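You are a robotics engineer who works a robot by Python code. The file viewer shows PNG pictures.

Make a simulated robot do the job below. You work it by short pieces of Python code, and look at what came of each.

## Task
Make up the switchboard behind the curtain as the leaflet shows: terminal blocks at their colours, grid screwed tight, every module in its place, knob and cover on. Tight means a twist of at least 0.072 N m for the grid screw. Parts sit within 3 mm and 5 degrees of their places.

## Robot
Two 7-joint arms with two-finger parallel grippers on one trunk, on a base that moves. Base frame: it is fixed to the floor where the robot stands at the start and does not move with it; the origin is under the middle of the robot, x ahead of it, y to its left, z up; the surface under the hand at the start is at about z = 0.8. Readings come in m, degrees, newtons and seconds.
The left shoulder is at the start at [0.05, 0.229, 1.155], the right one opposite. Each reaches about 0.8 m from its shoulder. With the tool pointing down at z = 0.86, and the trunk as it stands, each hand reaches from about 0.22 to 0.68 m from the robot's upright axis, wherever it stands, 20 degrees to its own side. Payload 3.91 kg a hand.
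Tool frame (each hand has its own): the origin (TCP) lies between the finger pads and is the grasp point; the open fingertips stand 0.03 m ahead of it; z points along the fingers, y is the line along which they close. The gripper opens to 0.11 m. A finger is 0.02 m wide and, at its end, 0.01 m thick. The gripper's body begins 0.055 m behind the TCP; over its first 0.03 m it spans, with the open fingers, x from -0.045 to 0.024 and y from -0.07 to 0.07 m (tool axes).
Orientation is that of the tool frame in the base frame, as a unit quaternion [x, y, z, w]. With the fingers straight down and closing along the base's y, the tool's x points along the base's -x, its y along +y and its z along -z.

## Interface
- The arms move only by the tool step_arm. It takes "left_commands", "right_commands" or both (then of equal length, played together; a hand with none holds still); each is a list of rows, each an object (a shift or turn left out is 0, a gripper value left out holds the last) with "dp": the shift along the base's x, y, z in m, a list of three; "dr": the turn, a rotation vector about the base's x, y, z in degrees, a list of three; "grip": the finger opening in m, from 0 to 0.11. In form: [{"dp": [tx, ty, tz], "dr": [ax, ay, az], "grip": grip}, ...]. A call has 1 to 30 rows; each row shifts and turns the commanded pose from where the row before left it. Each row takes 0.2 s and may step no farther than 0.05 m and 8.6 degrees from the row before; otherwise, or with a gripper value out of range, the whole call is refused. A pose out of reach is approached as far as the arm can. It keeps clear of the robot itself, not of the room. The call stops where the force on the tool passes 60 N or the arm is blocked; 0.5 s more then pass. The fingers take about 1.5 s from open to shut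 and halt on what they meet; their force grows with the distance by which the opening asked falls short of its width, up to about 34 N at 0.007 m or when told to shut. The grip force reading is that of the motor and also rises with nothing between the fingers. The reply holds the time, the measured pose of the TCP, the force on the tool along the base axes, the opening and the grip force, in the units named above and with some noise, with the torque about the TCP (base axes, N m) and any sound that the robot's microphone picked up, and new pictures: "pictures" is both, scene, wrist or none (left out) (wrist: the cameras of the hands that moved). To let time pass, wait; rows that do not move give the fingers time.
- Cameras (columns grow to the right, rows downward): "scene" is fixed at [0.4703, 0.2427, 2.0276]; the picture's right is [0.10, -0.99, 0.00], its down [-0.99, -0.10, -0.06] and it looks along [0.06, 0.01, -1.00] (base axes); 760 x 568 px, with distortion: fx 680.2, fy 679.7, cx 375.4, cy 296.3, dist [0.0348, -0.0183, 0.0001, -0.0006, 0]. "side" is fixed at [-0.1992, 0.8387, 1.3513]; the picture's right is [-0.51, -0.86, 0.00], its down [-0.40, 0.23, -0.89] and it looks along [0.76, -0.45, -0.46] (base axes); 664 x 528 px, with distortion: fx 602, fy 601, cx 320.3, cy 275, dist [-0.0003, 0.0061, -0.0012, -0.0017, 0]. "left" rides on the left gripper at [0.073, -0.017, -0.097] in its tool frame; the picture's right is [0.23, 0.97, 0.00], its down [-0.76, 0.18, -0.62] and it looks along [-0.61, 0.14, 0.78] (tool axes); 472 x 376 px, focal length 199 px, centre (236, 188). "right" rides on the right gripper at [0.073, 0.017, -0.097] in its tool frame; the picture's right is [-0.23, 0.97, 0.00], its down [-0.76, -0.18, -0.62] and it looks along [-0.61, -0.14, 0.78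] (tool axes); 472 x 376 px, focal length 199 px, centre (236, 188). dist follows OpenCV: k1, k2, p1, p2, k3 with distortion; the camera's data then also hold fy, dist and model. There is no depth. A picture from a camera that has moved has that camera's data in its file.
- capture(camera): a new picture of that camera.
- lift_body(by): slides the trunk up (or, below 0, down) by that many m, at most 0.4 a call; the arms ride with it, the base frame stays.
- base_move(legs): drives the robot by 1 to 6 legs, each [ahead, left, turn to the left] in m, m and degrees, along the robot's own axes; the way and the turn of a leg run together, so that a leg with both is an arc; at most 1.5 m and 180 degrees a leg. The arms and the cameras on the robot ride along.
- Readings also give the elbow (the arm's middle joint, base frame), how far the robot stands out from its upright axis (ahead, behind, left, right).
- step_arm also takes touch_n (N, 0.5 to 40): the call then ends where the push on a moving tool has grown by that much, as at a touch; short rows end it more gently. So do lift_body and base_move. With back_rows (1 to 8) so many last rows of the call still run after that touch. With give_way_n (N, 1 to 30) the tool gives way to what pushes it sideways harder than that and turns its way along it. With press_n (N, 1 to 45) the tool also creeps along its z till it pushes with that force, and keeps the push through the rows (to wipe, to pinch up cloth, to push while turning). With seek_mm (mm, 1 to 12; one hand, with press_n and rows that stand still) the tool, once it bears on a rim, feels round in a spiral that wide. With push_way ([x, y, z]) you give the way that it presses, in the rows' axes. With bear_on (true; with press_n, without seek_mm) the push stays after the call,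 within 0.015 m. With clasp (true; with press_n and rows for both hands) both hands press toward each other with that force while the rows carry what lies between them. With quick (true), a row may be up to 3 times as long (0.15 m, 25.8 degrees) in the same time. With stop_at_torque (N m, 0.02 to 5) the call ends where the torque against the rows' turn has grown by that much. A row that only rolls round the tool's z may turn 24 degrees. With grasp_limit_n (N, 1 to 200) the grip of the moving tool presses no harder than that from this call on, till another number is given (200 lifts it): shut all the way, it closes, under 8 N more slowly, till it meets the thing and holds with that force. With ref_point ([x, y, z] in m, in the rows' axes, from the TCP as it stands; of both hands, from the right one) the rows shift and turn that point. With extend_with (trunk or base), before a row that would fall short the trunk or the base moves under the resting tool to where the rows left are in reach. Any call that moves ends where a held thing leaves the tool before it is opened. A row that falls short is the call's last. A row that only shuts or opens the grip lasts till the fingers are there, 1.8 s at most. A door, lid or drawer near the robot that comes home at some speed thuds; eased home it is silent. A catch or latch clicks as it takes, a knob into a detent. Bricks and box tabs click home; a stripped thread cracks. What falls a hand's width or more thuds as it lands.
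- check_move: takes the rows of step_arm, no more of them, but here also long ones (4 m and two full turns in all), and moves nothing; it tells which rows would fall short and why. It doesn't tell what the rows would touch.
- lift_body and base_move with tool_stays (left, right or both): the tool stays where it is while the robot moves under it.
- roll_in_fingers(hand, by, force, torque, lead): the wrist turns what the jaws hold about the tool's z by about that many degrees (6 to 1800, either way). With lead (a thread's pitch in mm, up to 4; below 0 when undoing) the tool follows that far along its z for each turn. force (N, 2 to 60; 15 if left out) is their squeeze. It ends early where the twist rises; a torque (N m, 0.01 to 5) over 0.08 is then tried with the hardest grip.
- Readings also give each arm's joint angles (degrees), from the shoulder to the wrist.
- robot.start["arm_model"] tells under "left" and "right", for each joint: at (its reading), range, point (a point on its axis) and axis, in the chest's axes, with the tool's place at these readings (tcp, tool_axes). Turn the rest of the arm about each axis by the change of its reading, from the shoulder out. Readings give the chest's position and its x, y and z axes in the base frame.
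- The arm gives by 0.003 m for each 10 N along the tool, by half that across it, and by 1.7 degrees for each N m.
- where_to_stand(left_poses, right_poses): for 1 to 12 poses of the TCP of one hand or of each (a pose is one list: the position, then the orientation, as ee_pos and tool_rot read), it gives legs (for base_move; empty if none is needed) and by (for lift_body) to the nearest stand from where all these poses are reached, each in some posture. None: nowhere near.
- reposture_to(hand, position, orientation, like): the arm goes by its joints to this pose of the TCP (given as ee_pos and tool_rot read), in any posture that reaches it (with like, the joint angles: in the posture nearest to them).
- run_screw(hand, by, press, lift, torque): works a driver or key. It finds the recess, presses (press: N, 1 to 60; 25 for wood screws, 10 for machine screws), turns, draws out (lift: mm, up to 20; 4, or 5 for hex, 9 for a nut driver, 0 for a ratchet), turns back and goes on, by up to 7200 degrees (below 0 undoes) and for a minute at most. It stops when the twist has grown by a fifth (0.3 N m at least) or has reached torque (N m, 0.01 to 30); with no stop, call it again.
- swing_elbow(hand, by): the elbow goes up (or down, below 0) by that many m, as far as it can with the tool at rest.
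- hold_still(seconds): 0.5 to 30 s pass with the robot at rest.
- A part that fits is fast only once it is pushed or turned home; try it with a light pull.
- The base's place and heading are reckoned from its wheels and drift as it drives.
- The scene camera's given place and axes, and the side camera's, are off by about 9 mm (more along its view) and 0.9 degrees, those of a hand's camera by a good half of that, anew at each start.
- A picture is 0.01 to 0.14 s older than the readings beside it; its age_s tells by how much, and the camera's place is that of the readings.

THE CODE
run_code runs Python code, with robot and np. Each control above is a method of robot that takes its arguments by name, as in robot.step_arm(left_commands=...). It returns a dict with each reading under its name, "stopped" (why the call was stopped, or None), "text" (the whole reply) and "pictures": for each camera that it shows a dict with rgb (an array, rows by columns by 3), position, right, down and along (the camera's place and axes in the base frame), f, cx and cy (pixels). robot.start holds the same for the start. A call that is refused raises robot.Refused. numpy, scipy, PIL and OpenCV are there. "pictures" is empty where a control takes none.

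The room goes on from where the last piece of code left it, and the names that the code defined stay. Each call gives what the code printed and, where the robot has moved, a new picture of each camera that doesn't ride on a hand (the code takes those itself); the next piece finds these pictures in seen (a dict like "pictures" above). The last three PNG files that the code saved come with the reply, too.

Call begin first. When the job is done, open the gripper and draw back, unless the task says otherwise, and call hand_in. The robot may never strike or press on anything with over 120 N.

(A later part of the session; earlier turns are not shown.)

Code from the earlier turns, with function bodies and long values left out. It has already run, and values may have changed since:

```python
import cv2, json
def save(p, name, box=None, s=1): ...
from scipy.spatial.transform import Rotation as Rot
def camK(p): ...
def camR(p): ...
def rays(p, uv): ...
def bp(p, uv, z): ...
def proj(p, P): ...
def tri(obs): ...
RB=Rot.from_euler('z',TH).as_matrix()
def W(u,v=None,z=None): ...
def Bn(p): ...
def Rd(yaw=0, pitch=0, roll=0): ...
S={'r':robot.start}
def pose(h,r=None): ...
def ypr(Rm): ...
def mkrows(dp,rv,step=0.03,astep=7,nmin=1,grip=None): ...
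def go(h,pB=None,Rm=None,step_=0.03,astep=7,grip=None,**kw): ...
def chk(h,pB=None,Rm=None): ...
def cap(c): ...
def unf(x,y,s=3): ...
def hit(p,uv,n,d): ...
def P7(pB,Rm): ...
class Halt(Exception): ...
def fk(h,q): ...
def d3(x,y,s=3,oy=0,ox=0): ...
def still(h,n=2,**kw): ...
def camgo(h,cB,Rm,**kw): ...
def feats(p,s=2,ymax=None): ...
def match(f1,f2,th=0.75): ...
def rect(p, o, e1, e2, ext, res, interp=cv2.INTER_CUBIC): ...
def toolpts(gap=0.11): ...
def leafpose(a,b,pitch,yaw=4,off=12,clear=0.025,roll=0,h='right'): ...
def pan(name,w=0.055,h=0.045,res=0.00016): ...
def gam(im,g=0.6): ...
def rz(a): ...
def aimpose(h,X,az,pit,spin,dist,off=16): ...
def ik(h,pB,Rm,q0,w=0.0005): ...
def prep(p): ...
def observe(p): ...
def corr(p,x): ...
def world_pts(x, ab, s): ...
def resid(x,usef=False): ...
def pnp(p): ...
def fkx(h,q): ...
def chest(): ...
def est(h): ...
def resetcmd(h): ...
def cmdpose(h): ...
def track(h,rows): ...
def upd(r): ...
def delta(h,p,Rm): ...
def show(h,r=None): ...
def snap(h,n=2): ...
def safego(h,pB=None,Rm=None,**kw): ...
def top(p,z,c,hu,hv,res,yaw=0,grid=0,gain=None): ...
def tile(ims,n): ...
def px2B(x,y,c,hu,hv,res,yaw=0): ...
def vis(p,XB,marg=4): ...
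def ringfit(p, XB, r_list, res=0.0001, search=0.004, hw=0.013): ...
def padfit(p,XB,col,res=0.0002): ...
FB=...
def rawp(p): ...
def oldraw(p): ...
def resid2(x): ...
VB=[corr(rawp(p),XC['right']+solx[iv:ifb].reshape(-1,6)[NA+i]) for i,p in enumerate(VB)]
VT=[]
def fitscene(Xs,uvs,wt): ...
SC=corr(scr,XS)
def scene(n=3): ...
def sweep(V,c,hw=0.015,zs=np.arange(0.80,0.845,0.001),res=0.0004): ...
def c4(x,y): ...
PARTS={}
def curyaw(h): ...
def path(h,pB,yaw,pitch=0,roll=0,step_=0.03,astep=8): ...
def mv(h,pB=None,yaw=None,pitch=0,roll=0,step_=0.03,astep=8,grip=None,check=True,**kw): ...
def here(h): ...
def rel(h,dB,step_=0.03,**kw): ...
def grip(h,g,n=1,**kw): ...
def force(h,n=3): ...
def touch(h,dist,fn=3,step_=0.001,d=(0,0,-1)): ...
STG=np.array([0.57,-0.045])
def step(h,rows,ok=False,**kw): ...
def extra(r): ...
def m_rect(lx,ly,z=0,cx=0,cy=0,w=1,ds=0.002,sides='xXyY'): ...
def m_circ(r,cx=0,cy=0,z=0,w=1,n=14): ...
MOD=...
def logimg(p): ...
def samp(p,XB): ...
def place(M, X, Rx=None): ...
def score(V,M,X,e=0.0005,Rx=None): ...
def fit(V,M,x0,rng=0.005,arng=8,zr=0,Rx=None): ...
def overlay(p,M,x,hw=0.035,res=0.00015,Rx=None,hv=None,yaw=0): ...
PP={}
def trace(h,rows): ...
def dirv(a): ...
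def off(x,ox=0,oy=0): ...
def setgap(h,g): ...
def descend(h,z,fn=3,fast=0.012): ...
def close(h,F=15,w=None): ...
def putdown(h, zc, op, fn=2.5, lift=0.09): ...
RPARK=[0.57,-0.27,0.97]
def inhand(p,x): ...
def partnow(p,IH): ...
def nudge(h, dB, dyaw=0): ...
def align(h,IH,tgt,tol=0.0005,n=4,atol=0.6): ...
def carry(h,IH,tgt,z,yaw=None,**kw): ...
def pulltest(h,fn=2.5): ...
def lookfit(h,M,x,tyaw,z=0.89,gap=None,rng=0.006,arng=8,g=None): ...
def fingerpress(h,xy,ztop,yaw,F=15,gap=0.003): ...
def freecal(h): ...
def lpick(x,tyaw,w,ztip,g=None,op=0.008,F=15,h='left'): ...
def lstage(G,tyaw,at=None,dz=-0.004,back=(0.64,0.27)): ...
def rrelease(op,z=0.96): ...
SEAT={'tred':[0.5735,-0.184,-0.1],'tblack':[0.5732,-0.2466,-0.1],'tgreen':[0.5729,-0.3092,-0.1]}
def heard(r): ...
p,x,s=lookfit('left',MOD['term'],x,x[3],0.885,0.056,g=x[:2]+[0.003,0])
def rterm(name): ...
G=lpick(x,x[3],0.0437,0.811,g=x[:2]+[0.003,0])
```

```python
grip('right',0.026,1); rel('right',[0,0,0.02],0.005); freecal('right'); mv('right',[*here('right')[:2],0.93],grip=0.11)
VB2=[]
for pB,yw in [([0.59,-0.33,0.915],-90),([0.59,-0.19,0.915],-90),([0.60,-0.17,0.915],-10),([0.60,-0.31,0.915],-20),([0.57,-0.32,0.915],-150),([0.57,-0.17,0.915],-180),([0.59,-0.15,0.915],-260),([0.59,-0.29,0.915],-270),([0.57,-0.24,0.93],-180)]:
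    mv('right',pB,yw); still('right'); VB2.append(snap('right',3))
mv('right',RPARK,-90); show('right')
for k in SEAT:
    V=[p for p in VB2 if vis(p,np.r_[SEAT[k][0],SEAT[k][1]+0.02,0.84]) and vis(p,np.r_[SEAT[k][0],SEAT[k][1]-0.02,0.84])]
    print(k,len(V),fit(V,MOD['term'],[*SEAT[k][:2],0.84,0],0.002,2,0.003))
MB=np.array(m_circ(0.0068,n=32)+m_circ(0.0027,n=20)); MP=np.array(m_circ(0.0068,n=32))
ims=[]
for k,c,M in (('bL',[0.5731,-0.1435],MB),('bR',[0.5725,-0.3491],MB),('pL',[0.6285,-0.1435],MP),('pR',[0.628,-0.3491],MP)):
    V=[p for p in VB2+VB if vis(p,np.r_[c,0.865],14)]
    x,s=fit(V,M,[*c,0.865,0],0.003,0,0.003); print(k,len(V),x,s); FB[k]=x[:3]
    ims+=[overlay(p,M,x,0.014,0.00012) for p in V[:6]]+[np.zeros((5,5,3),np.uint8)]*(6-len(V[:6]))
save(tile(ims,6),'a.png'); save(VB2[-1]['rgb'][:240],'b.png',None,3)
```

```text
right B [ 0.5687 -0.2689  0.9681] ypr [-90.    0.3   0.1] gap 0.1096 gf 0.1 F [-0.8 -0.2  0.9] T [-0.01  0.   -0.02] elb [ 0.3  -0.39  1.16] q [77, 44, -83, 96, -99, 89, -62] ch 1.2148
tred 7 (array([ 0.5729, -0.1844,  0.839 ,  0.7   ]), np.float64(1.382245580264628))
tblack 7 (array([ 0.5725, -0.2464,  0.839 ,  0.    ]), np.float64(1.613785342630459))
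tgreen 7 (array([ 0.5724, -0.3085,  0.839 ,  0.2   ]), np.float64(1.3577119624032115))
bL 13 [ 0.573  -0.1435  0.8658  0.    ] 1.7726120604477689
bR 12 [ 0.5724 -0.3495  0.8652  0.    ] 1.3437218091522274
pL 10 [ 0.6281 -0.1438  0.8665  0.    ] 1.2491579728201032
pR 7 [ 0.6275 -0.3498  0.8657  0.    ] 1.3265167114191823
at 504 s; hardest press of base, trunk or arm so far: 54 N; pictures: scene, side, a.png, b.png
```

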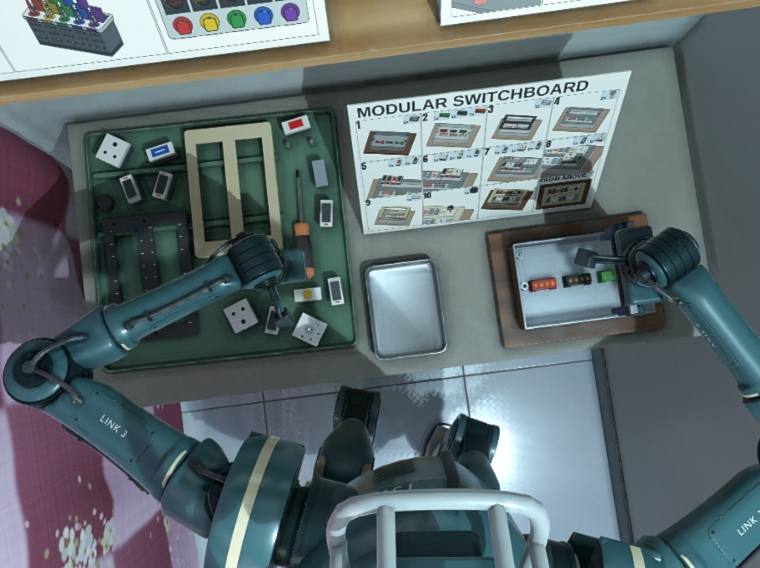

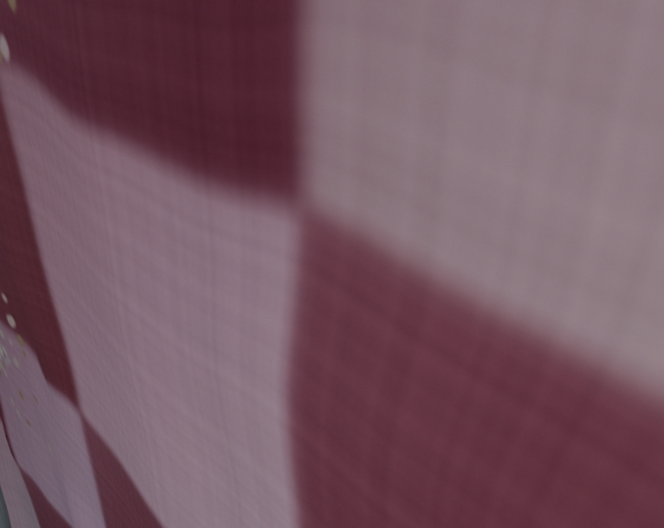

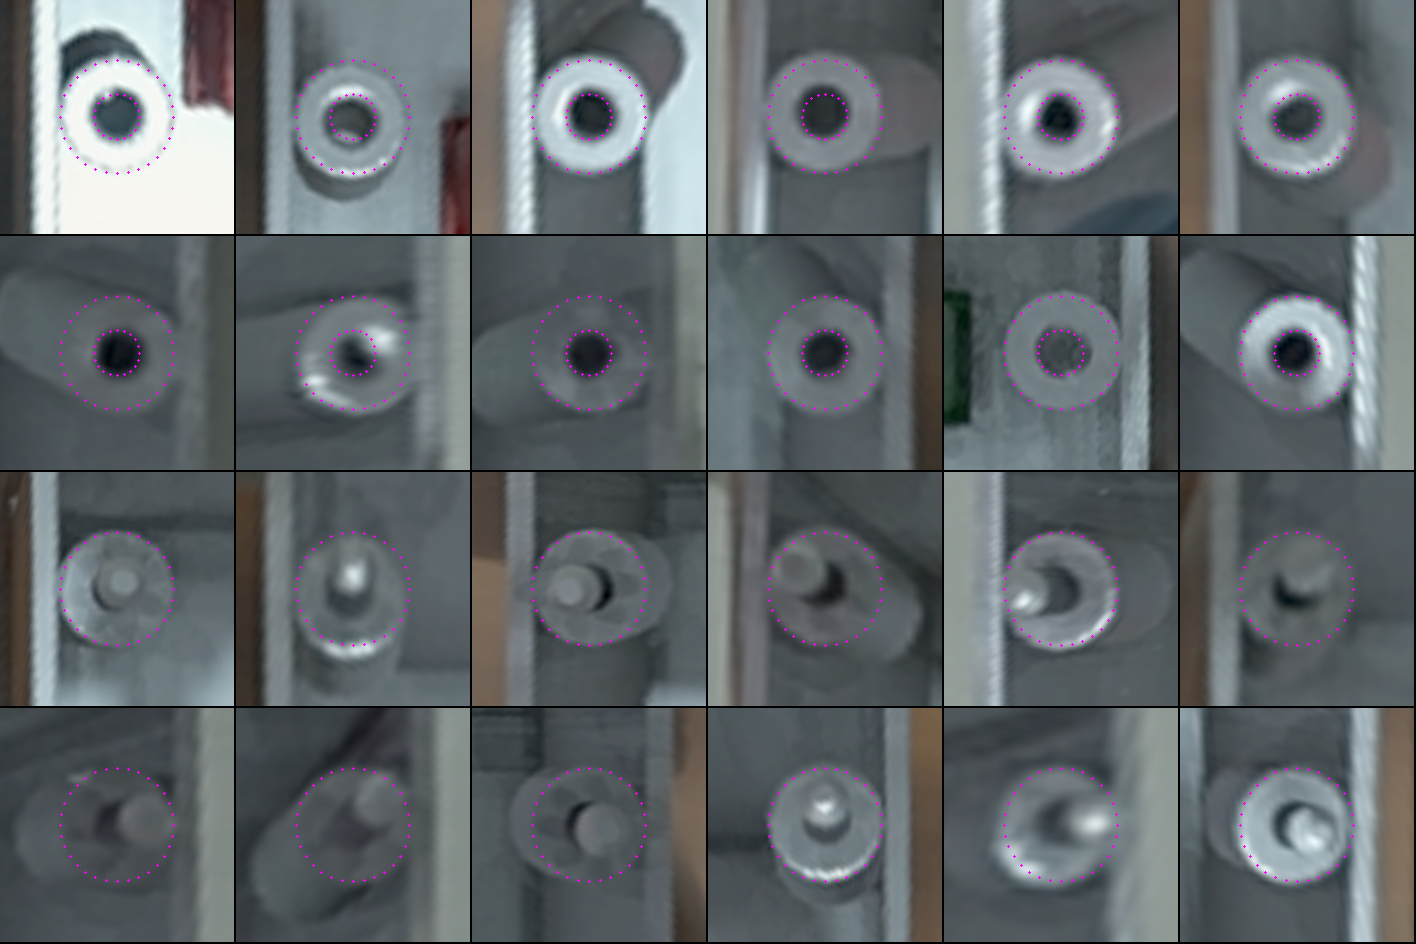

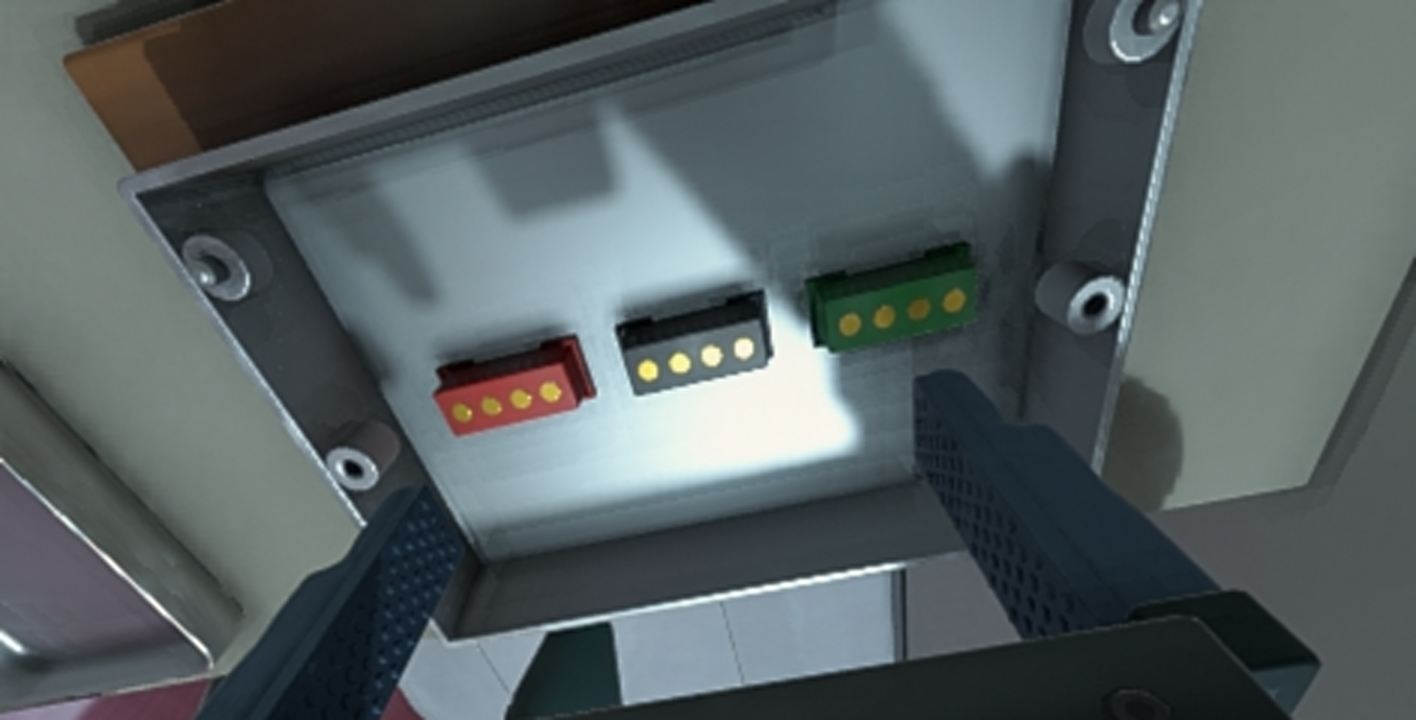

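```python
BOXC=np.array([0.5727,-0.2465]); BOXY=-0.2
mv('left',[0.66,0.42,0.93],0,step_=0.025,grip=0.11)
VG=[]
for pB,yw in [([0.645,0.515,0.90],0),([0.76,0.515,0.90],0),([0.70,0.50,0.90],70),([0.62,0.52,0.90],60),([0.66,0.50,0.90],-60),([0.75,0.50,0.90],-60)]:
    mv('left',pB,yw,step_=0.02); still('left'); VG.append(snap('left',3)); show('left')
MH=np.array(m_circ(0.0027,n=20)); GH={}
for k in ('gridfar','gridnear','gridfar2','gridnear2'):
    V=[p for p in VG+VT if vis(p,PARTS[k],10)]
    x,s=fit(V,MH,[*PARTS[k],0],0.003,0,0.003); print(k,len(V),x,s); GH[k]=x[:3]
gc=(GH['gridfar']+GH['gridnear'])/2
ey=(GH['gridnear']+GH['gridnear2']-GH['gridfar']-GH['gridfar2']); ey/=np.linalg.norm(ey)
ex=np.cross(ey,[0,0,1]); ex/=np.linalg.norm(ex); print(gc,ex,ey,np.degrees(np.arcsin(ey[2])),np.degrees(np.arctan2(ex[1],ex[0])))
ims=[gam(rect(p,gc,-ey,-ex,(-0.125,0.125,-0.085,0.085),0.00032),0.55) for p in VG[:4]]
for im in ims:
    for k in np.arange(-0.12,0.121,0.01): im[::5,int(round((k+0.125)/0.00032))]=(255,255,0) if abs(k)>1e-6 else (0,255,255)
    for k in np.arange(-0.08,0.081,0.01): im[int(round((k+0.085)/0.00032)),::5]=(255,255,0) if abs(k)>1e-6 else (0,255,255)
save(tile(ims,2),'a.png')
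```

```text
left B [0.6454 0.5164 0.8973] ypr [-0.1  0.2 -0.1] gap 0.11 gf 0.1 F [0.3 0.2 1.1] T [-0.02 -0.01 -0.01] elb [0.42 0.6  1.26] q [42, 105, -77, 106, 92, -54, 25] ch 1.2148
left B [0.7584 0.5155 0.8964] ypr [-0.1  0.2 -0.1] gap 0.11 gf 0.0 F [0.4 0.3 0. ] T [ 0.03 -0.02  0.  ] elb [0.48 0.58 1.19] q [46, 86, -67, 81, 90, -69, 16] ch 1.2148
left B [0.7015 0.5003 0.8977] ypr [69.9  0.  -0.2] gap 0.11 gf 0.1 F [0.4 0.1 0.4] T [0.02 0.01 0.01] elb [0.45 0.59 1.23] q [41, 95, -68, 97, 91, -62, 94] ch 1.2148
left B [0.6215 0.5207 0.8983] ypr [60.   0.5 -0.2] gap 0.11 gf 0.0 F [-0.6  0.  -0.3] T [-0.   -0.02 -0.03] elb [0.4  0.6  1.27] q [44, 108, -82, 111, 90, -51, 86] ch 1.2168
left B [0.6611 0.5017 0.899 ] ypr [-60.1   0.6  -0.2] gap 0.11 gf 0.1 F [ 0.5 -0.7  0.8] T [-0.02  0.03 -0.04] elb [0.43 0.6  1.25] q [42, 102, -74, 105, 92, -57, -34] ch 1.2128
left B [0.751  0.4996 0.8981] ypr [-60.1  -0.1  -0.6] gap 0.11 gf 0.0 F [-0.6  0.   0. ] T [-0.   -0.02  0.  ] elb [0.48 0.58 1.19] q [46, 86, -66, 84, 90, -70, -40] ch 1.2128
gridfar 7 [0.7855 0.5139 0.8213 0.    ] 1.1237027645111084
gridnear 7 [0.5799 0.5192 0.8082 0.    ] 1.2761443917240416
gridfar2 9 [0.7869 0.569  0.8212 0.    ] 1.0283719061149492
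gridnear2 6 [0.5811 0.5744 0.8078 0.    ] 1.195393343269825
[0.6827 0.5166 0.8148] [ 0.0259  0.9997 -0.    ] [-0.9976  0.0258 -0.0643] -3.6848337380630634 88.51600699264539
at 521 s; hardest press of base, trunk or arm so far: 54 N; pictures: scene, side, a.png
```

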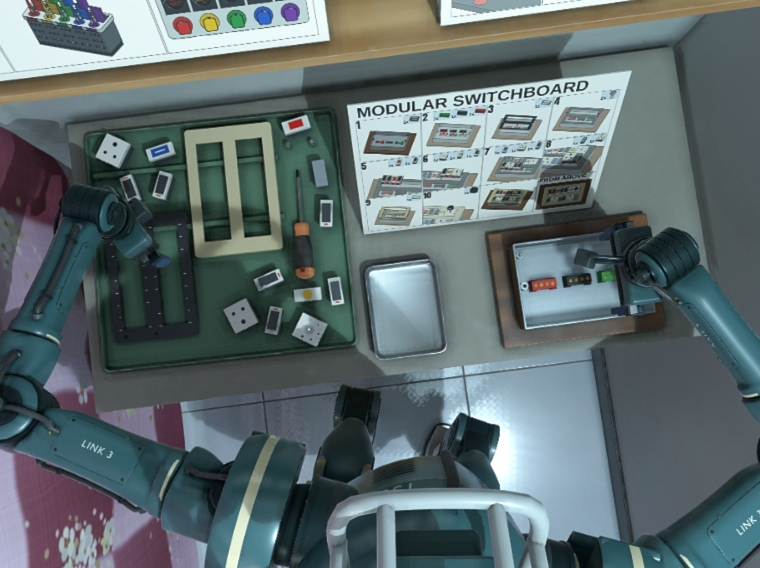

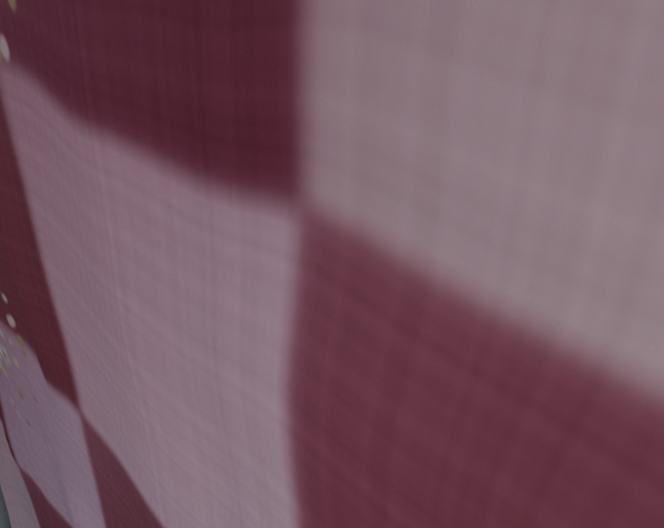

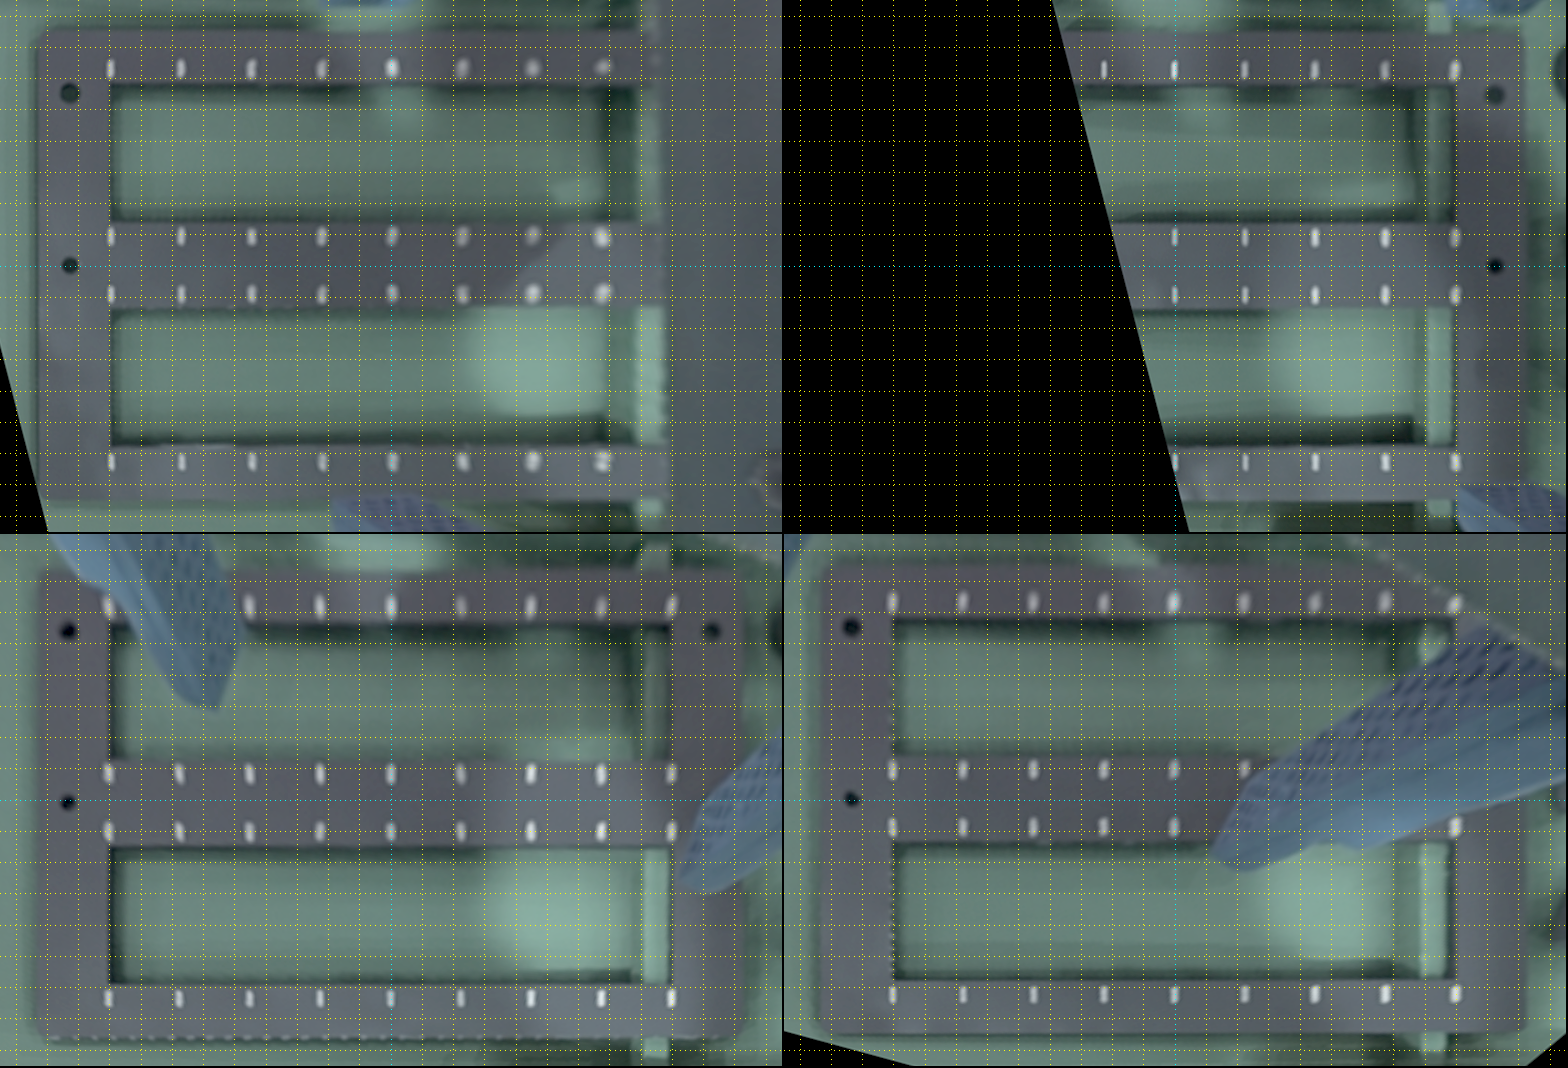

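```python
def m_tick(cx,cy,w=1): return m_rect(0.0055,0.0016,0,cx,cy,w,ds=0.0025,sides='yY')+[(cx+s*0.0029,cy,0,s,0,w) for s in (-1,1)]
GT=[(cx,k*0.0225) for cx in (-0.0628,-0.0092,0.0092,0.0628) for k in range(-4,5)]
MOD['grid']=np.array(sum([m_tick(*t) for t in GT],[])+sum([m_circ(0.0027,cx,cy,w=1.5) for cx in (0,0.055) for cy in (-0.103,0.103)],[]))
mv('right',[0.52,-0.30,1.0],-45,5); mv('right',[0.47,-0.335,0.99],0,15); show('right')
nG=np.cross(ex,ey); print(nG)
TG=gc+0.035*ey+0.024*nG
mv('left',[0.65,0.515,0.92],-1.5,3.7,grip=0.045)
print(robot.where_to_stand(left_poses=[P7([0.5727,-0.2115,z],Rd(-90.2)) for z in (0.89,0.93)])['text'])
mv('left',TG+0.03*nG,-1.5,3.7,step_=0.015); still('left'); show('left'); p=snap('left',3)
Rx=Rot.from_rotvec(ex*np.radians(-3.68)).as_matrix(); print(Rx@[0,0,1])
def vismodel(p,M,x,Rx=None,full=False):
    P,N=place(M,x,Rx); uv=proj(p,W(P)).round().astype(int)
    k=(uv[:,0]>4)&(uv[:,0]<467)&(uv[:,1]>4)&(uv[:,1]<370)
    m=handmask(p); k[k]=m[uv[k,1],uv[k,0]]>0
    return M[k]
def handmask(p):
    # free part of the picture for the present finger opening
    m=np.full((376,472),255,np.uint8); g=p['gap']/2
    def poly(pts):
        uv=proj(p,p['tcp']+np.array(pts)@p['Rt'].T); cv2.fillConvexPoly(m,cv2.convexHull(uv.round().astype(np.int32)),0)
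    for s in (-1,1):
        poly([[x,s*y,z] for x in (-0.0115,0.0115) for y in (g-0.0005,g+0.0115) for z in (0.0315,0.005)])
        poly([[x,s*y,z] for x in (-0.0125,0.0125) for y,z in ((g-0.0005,0.012),(g+0.018,0.012),(g-0.0005,-0.055),(g+0.026,-0.055))])
    edge={'right':[(0,262),(100,240),(400,197),(471,180)],'left':[(0,205),(65,194),(375,236),(471,240)]}[p['h']]
    cv2.fillPoly(m,[np.array(edge+[(471,375),(0,375)])],0)
    return m
x0=np.r_[gc,88.5]; M=vismodel(p,MOD['grid'],x0,Rx); xg,s=fit(p,M,x0,0.003,2,Rx=Rx); print(xg,s,len(M))
im=gam(p['rgb']).copy(); im[handmask(p)==0]//=2; im=cv2.resize(im,None,fx=3,fy=3,interpolation=cv2.INTER_CUBIC)
for uv in proj(p,W(place(M,xg,Rx)[0])): cv2.circle(im,(int(uv[0]*3+1),int(uv[1]*3+1)),1,(255,0,255),-1)
save(im[:780],'a.png')
```

```text
right B [ 0.47   -0.3342  0.9901] ypr [ 0.5 15.3 -0.3] gap 0.1096 gf 0.1 F [-0.5  0.7  0.6] T [-0.02 -0.01  0.02] elb [ 0.14 -0.43  1.2 ] q [76, 75, -83, 120, -102, 72, -157] ch 1.2183
[-0.0642  0.0017  0.9979]
legs: [[0.0, -0.075, 0.0], [0.0, 0.0, -15.0]]
by: 0.0
left B [0.6442 0.5177 0.865 ] ypr [-1.7  3.5  0. ] gap 0.0447 gf 0.1 F [ 0.6 -0.9 -0.2] T [ 0.02  0.01 -0.02] elb [0.42 0.6  1.25] q [41, 102, -82, 106, 87, -45, 26] ch 1.2165
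[-0.0642  0.0017  0.9979]
[ 0.6828  0.5167  0.8148 88.5   ] 1.6564833190511254 156
at 529 s; hardest press of base, trunk or arm so far: 54 N; pictures: scene, side, a.png
```

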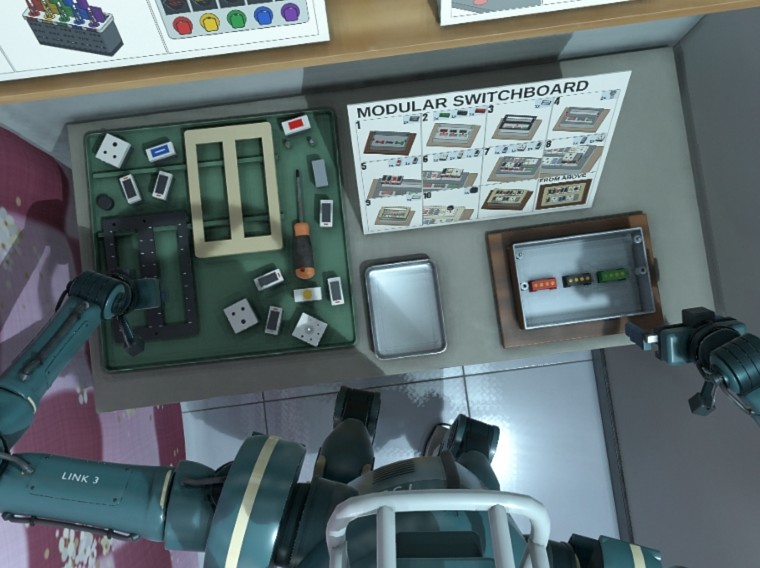

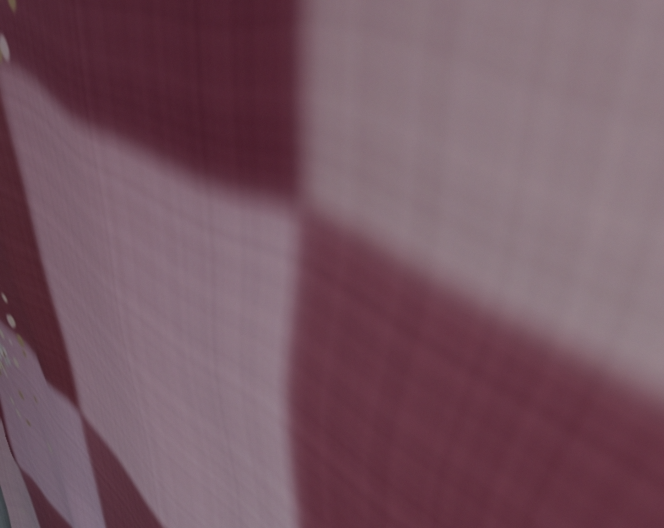

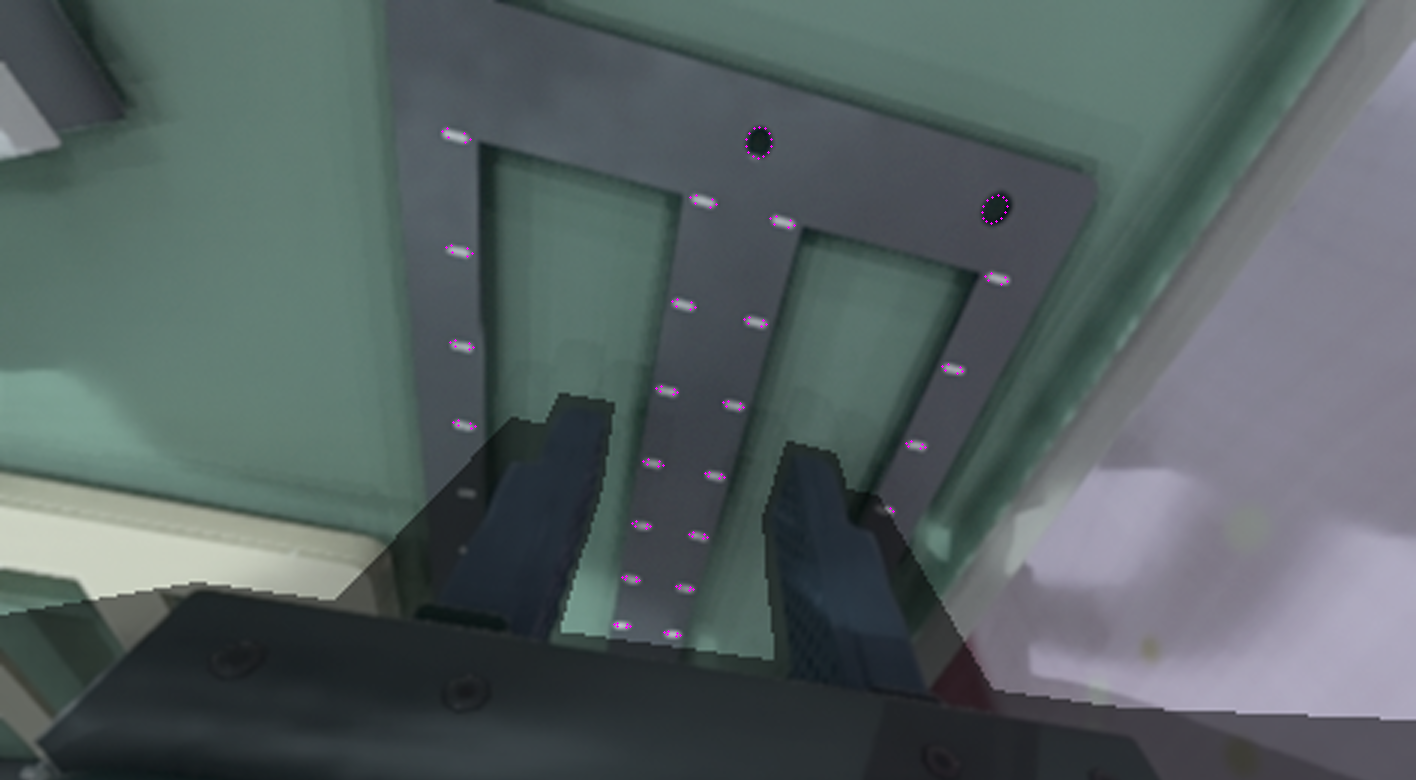

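```python
for z in (0.81,0.82): print(Bn(bp(SC,[(364.5,265),(437,256.5),(447.5,352),(374,361)],z)))
TG=gc+0.022*nG
mv('left',TG+0.025*nG,-1.5,3.7,step_=0.015)
step('left',mkrows(W(TG-here('left')),np.zeros(3),0.003),touch_n=3); show('left')
close('left',30,0.0286); p=snap('left',2); show('left')
def inhand6(p,x,Rx=np.eye(3)):
    Rt=RB.T@p['Rt']; return Rt.T@(x[:3]-Bn(p['tcp'])), Rt.T@Rx@rz(x[3])
def now6(p,H):
    return Bn(p['tcp']+p['Rt']@H[0]), RB.T@p['Rt']@H[1]
def fit6(V,M,c,Rg,free=(1,1,1,1,1,1),it=2):
    from scipy.optimize import minimize
    if isinstance(V,dict): V=[V]
    fr=np.array(free)>0
    def full(y): z=np.zeros(6); z[fr]=y; return z
    def f(y,e):
        z=full(y); return -score(V,M,np.r_[c+z[:3]*1e-3,0.],e,Rot.from_rotvec(z[3:]*0.5,degrees=True).as_matrix()@Rg)
    y=np.zeros(fr.sum())
    for e in (0.0009,0.0005):
        s=minimize(f,y,args=(e,),method='Nelder-Mead',options=dict(initial_simplex=np.vstack([y,y+np.eye(len(y))*0.8]),xatol=0.02,fatol=1e-5,maxfev=1500)); y=s.x
    z=full(y); return c+z[:3]*1e-3,Rot.from_rotvec(z[3:]*0.5,degrees=True).as_matrix()@Rg,-s.fun
def eul(Rg): return np.round(Rot.from_matrix(Rg).as_euler('ZYX',degrees=True),2)
def vism6(p,M,c,Rg): return vismodel(p,M,np.r_[c,0],Rg)
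M=vismodel(p,MOD['grid'],xg,Rx); c,Rg,s=fit6(p,M,xg[:3],Rx@rz(xg[3])); print(c,eul(Rg),s)
HG=((RB.T@p['Rt']).T@(c-Bn(p['tcp'])),(RB.T@p['Rt']).T@Rg); print(HG)
rel('left',[0,0,0.025],0.004); mv('left',here('left')+[0,0,0.03],-1.5,0,step_=0.01); rel('left',[0,0,0.03],0.015); print(force('left'))
p=snap('left',2); c,Rg=now6(p,HG); print(c,eul(Rg)); c,Rg,s=fit6(p,vism6(p,MOD['grid'],c,Rg),c,Rg); print(c,eul(Rg),s); show('left')
save(gam(p['rgb'][:260]),'a.png',None,2.5)
```

```text
[[ 0.652   0.1266  0.81  ]
 [ 0.6496 -0.0068  0.81  ]
 [ 0.4748 -0.0012  0.81  ]
 [ 0.4765  0.1327  0.81  ]]
[[ 0.6508  0.1265  0.82  ]
 [ 0.6484 -0.0058  0.82  ]
 [ 0.475  -0.0002  0.82  ]
 [ 0.4767  0.1326  0.82  ]]
left B [0.6824 0.5163 0.835 ] ypr [-1.7  3.4  0. ] gap 0.0447 gf 0.2 F [-0.2  0.  -0.2] T [-0.01  0.02 -0.03] elb [0.45 0.59 1.22] q [40, 94, -80, 95, 88, -46, 24] ch 1.2165
closed gap 0.0261 gf 28.5 F [ 0.1 -0.4 -0. ]
left B [0.6825 0.5168 0.835 ] ypr [-1.6  3.5  0.1] gap 0.0261 gf 28.5 F [-0.   0.7  1.2] T [ 0.01  0.01 -0.04] elb [0.45 0.59 1.22] q [40, 94, -80, 95, 88, -46, 24] ch 1.2165
[0.6826 0.5165 0.8151] [88.68  0.08 -3.4 ] 2.232387199997902
(array([0.0007, 0.0004, 0.0196]), array([[ 0.0054,  1.    , -0.0011],
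       [ 1.    , -0.0054,  0.0004],
       [ 0.0004, -0.0011, -1.    ]]))
[ 0.2712  0.327  -0.83  ]
[0.6816 0.5167 0.9003] [88.67  0.06 -0.2 ]
[0.6816 0.5167 0.9004] [88.64  0.09 -0.24] 2.2640912108951143
left B [0.6822 0.5165 0.9204] ypr [-1.8  0.2 -0. ] gap 0.0261 gf 29.2 F [-0.7 -0.2 -0.6] T [-0.02 -0.01  0.  ] elb [0.43 0.6  1.25] q [44, 101, -72, 100, 93, -62, 21] ch 1.2165
at 538 s; hardest press of base, trunk or arm so far: 54 N; pictures: scene, side, a.png
```

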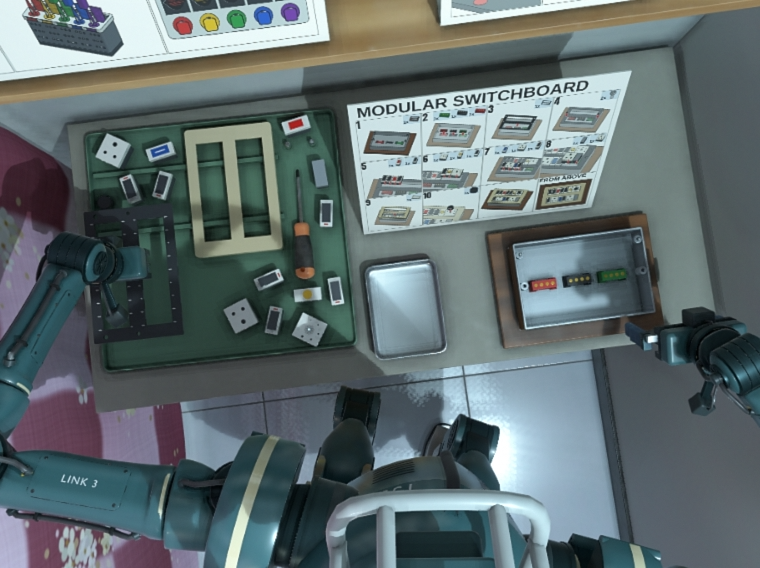

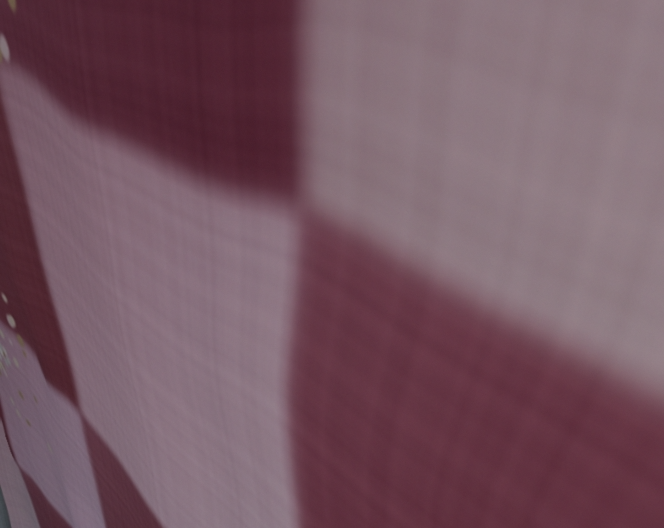

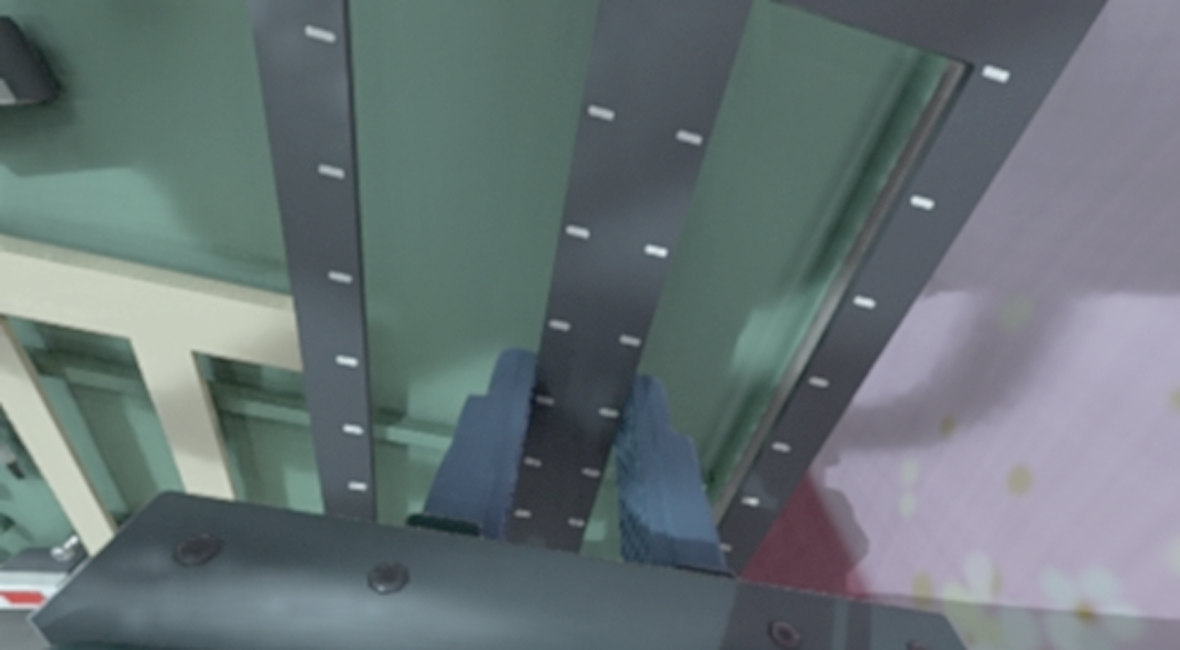

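```python
DISH=np.array([0.563,0.063])
mv('left',[0.61,0.30,0.92],-2,step_=0.02); mv('left',[*DISH,0.92],-2,step_=0.02)
rel('left',[0,0,-0.055],0.01,touch_n=3); st=touch('left',0.024,2.0,0.001); print(st); show('left')
p=snap('left',2); c,Rg=now6(p,HG); c,Rg,s=fit6(p,vism6(p,MOD['grid'],c,Rg),c,Rg); print(c,eul(Rg),s,force('left'))
save(gam(p['rgb'][:260]),'a.png',None,2.5)
```

```text
>> stopped in row 13 (left hand): touch
stopped in row 13 (left hand): the force on the tool changed by as much as was asked; the commanded pose now lies on the row's line, as far along as the tool got
left B [0.5635 0.0638 0.8549] ypr [-2.2 -0.  -0.1] gap 0.0261 gf 29.7 F [ 0.1 -0.9  0.7] T [ 0.08 -0.04  0.  ] elb [0.59 0.36 1.05] q [51, 33, -79, 112, 56, -92, 96] ch 1.2161
[0.5626 0.0639 0.8347] [88.06  0.22  0.06] 2.3529684874746533 [ 0.146  -0.4755  0.29  ]
at 550 s; hardest press of base, trunk or arm so far: 54 N; pictures: scene, side, a.png
```

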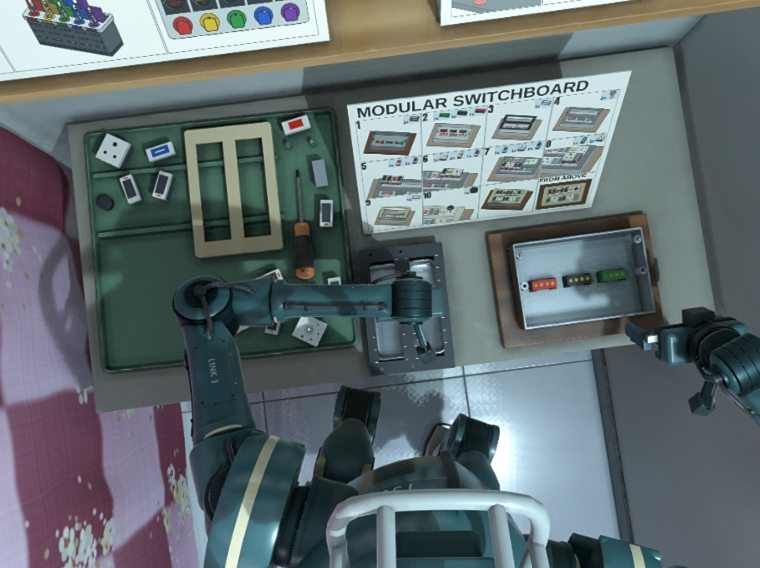

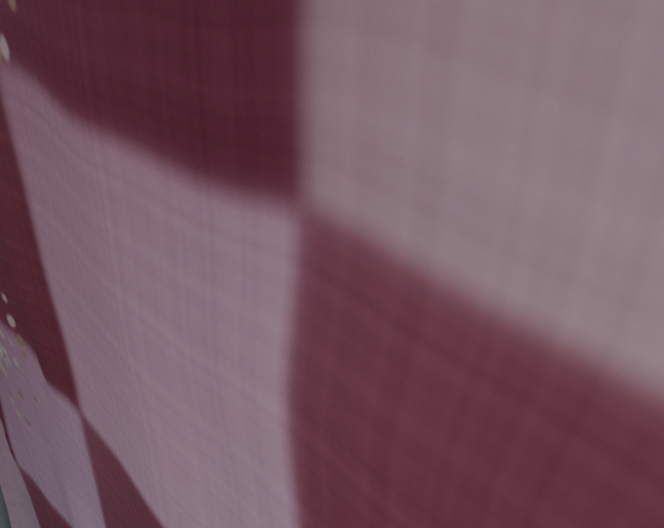

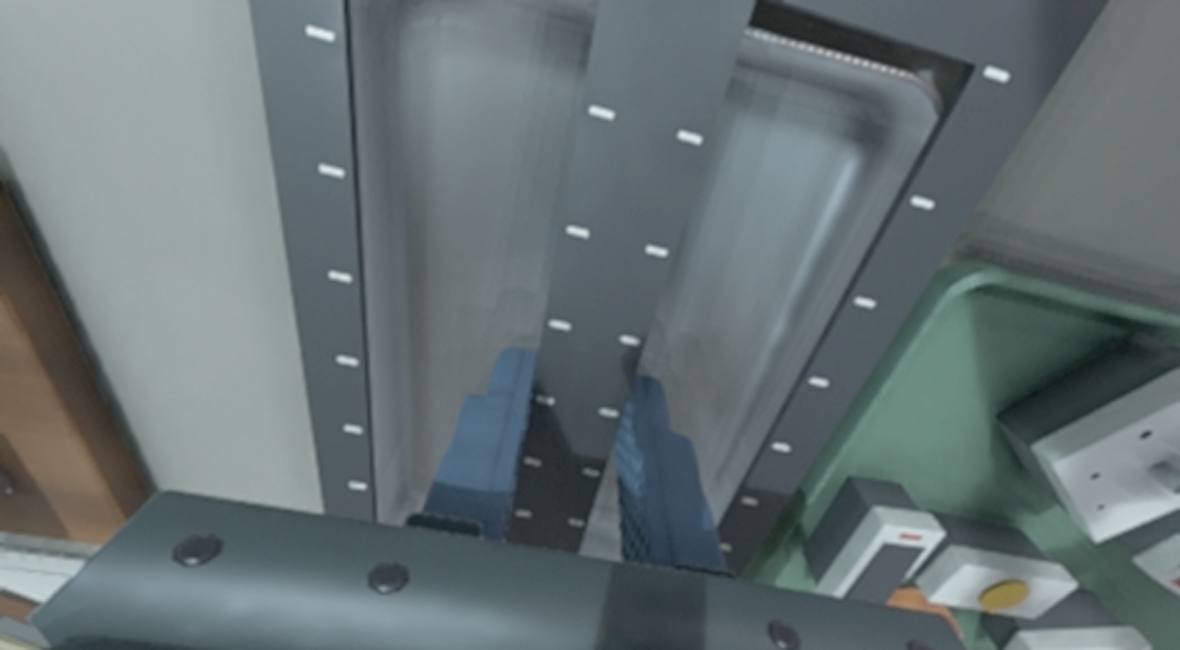

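```python
grip('left',0.042,1); rel('left',[0,0,0.02],0.005); rel('left',[0,0,0.06],0.02); mv('left',[0.68,0.33,0.95],-10)
mv('right',[0.54,-0.2,0.98],-2,0); mv('right',[0.548,0.064,0.95],-2,grip=0.042); mv('right',[0.548,0.064,0.885],-2); still('right')
p=snap('right',2); M=vismodel(p,MOD['grid'],np.r_[c,88]); xg,s=fit(p,M,np.r_[c,88],0.004,2); c,Rg,s=fit6(p,M,xg[:3],rz(xg[3])); print(c,eul(Rg),s)
yg=eul(Rg)[0]; g=c[:2]+0.015*dirv(yg+90)
mv('right',[*g,0.875],yg-90,step_=0.01); descend('right',c[2]+0.020); close('right',34,0.027)
rel('right',[0,0,0.02],0.004); rel('right',[0,0,0.05],0.015); still('right')
p=snap('right',3); c0=np.r_[c[:2],c[2]+0.07]; M=vismodel(p,MOD['grid'],np.r_[c0,yg]); xg,s=fit(p,M,np.r_[c0,yg],0.003,2,0.002); c,Rg,s=fit6(p,M,xg[:3],rz(xg[3])); print(c,eul(Rg),s)
HG=((RB.T@p['Rt']).T@(c-Bn(p['tcp'])),(RB.T@p['Rt']).T@Rg); print(HG)
def carry6(h,H,c,Rg,yawhint=None,**kw):
    Rt=Rg@H[1].T; a=ypr(RB@Rt); a[0]+=360*np.round(((curyaw(h) if yawhint is None else yawhint)-a[0])/360)
    return mv(h,np.array(c)-Rt@H[0],*a,**kw)
mv('right',[0.56,-0.1,0.925],-30,step_=0.02,astep=6)
carry6('right',HG,[*BOXC,0.905],rz(BOXY),-90,step_=0.02,astep=6)
carry6('right',HG,[*BOXC,0.882],rz(BOXY),step_=0.004,touch_n=2.5); still('right'); show('right')
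p=snap('right',3); c,Rg=now6(p,HG); print(c,eul(Rg)); c,Rg,s=fit6(p,vism6(p,MOD['grid'],c,Rg),c,Rg); print(c,eul(Rg),s)
save(gam(p['rgb'][:260]),'a.png',None,3)
```

```text
[0.563  0.0627 0.8346] [88.01  0.15 -0.11] 2.5432692673560737
closed gap 0.0259 gf 34.5 F [0.2 0.2 0.1]
[0.5633 0.0633 0.9046] [87.96 -0.03  0.06] 2.7727749710497647
(array([-0.0141,  0.0001,  0.02  ]), array([[-0.0011,  1.    , -0.0019],
       [ 1.    ,  0.0011, -0.0052],
       [-0.0052, -0.0019, -1.    ]]))
right B [ 0.5738 -0.2327  0.9021] ypr [-89.7   0.1  -0.4] gap 0.0259 gf 33.8 F [-0.4  0.3 -1. ] T [ 0.   -0.03  0.03] elb [ 0.31 -0.37  1.13] q [69, 39, -83, 93, -106, 85, -58] ch 1.213
[ 0.5741 -0.2467  0.8818] [ 0.23  0.11 -0.05]
[ 0.5741 -0.2467  0.8818] [ 0.23  0.18 -0.07] 2.48664417969329
at 576 s; hardest press of base, trunk or arm so far: 54 N; pictures: scene, side, a.png
```

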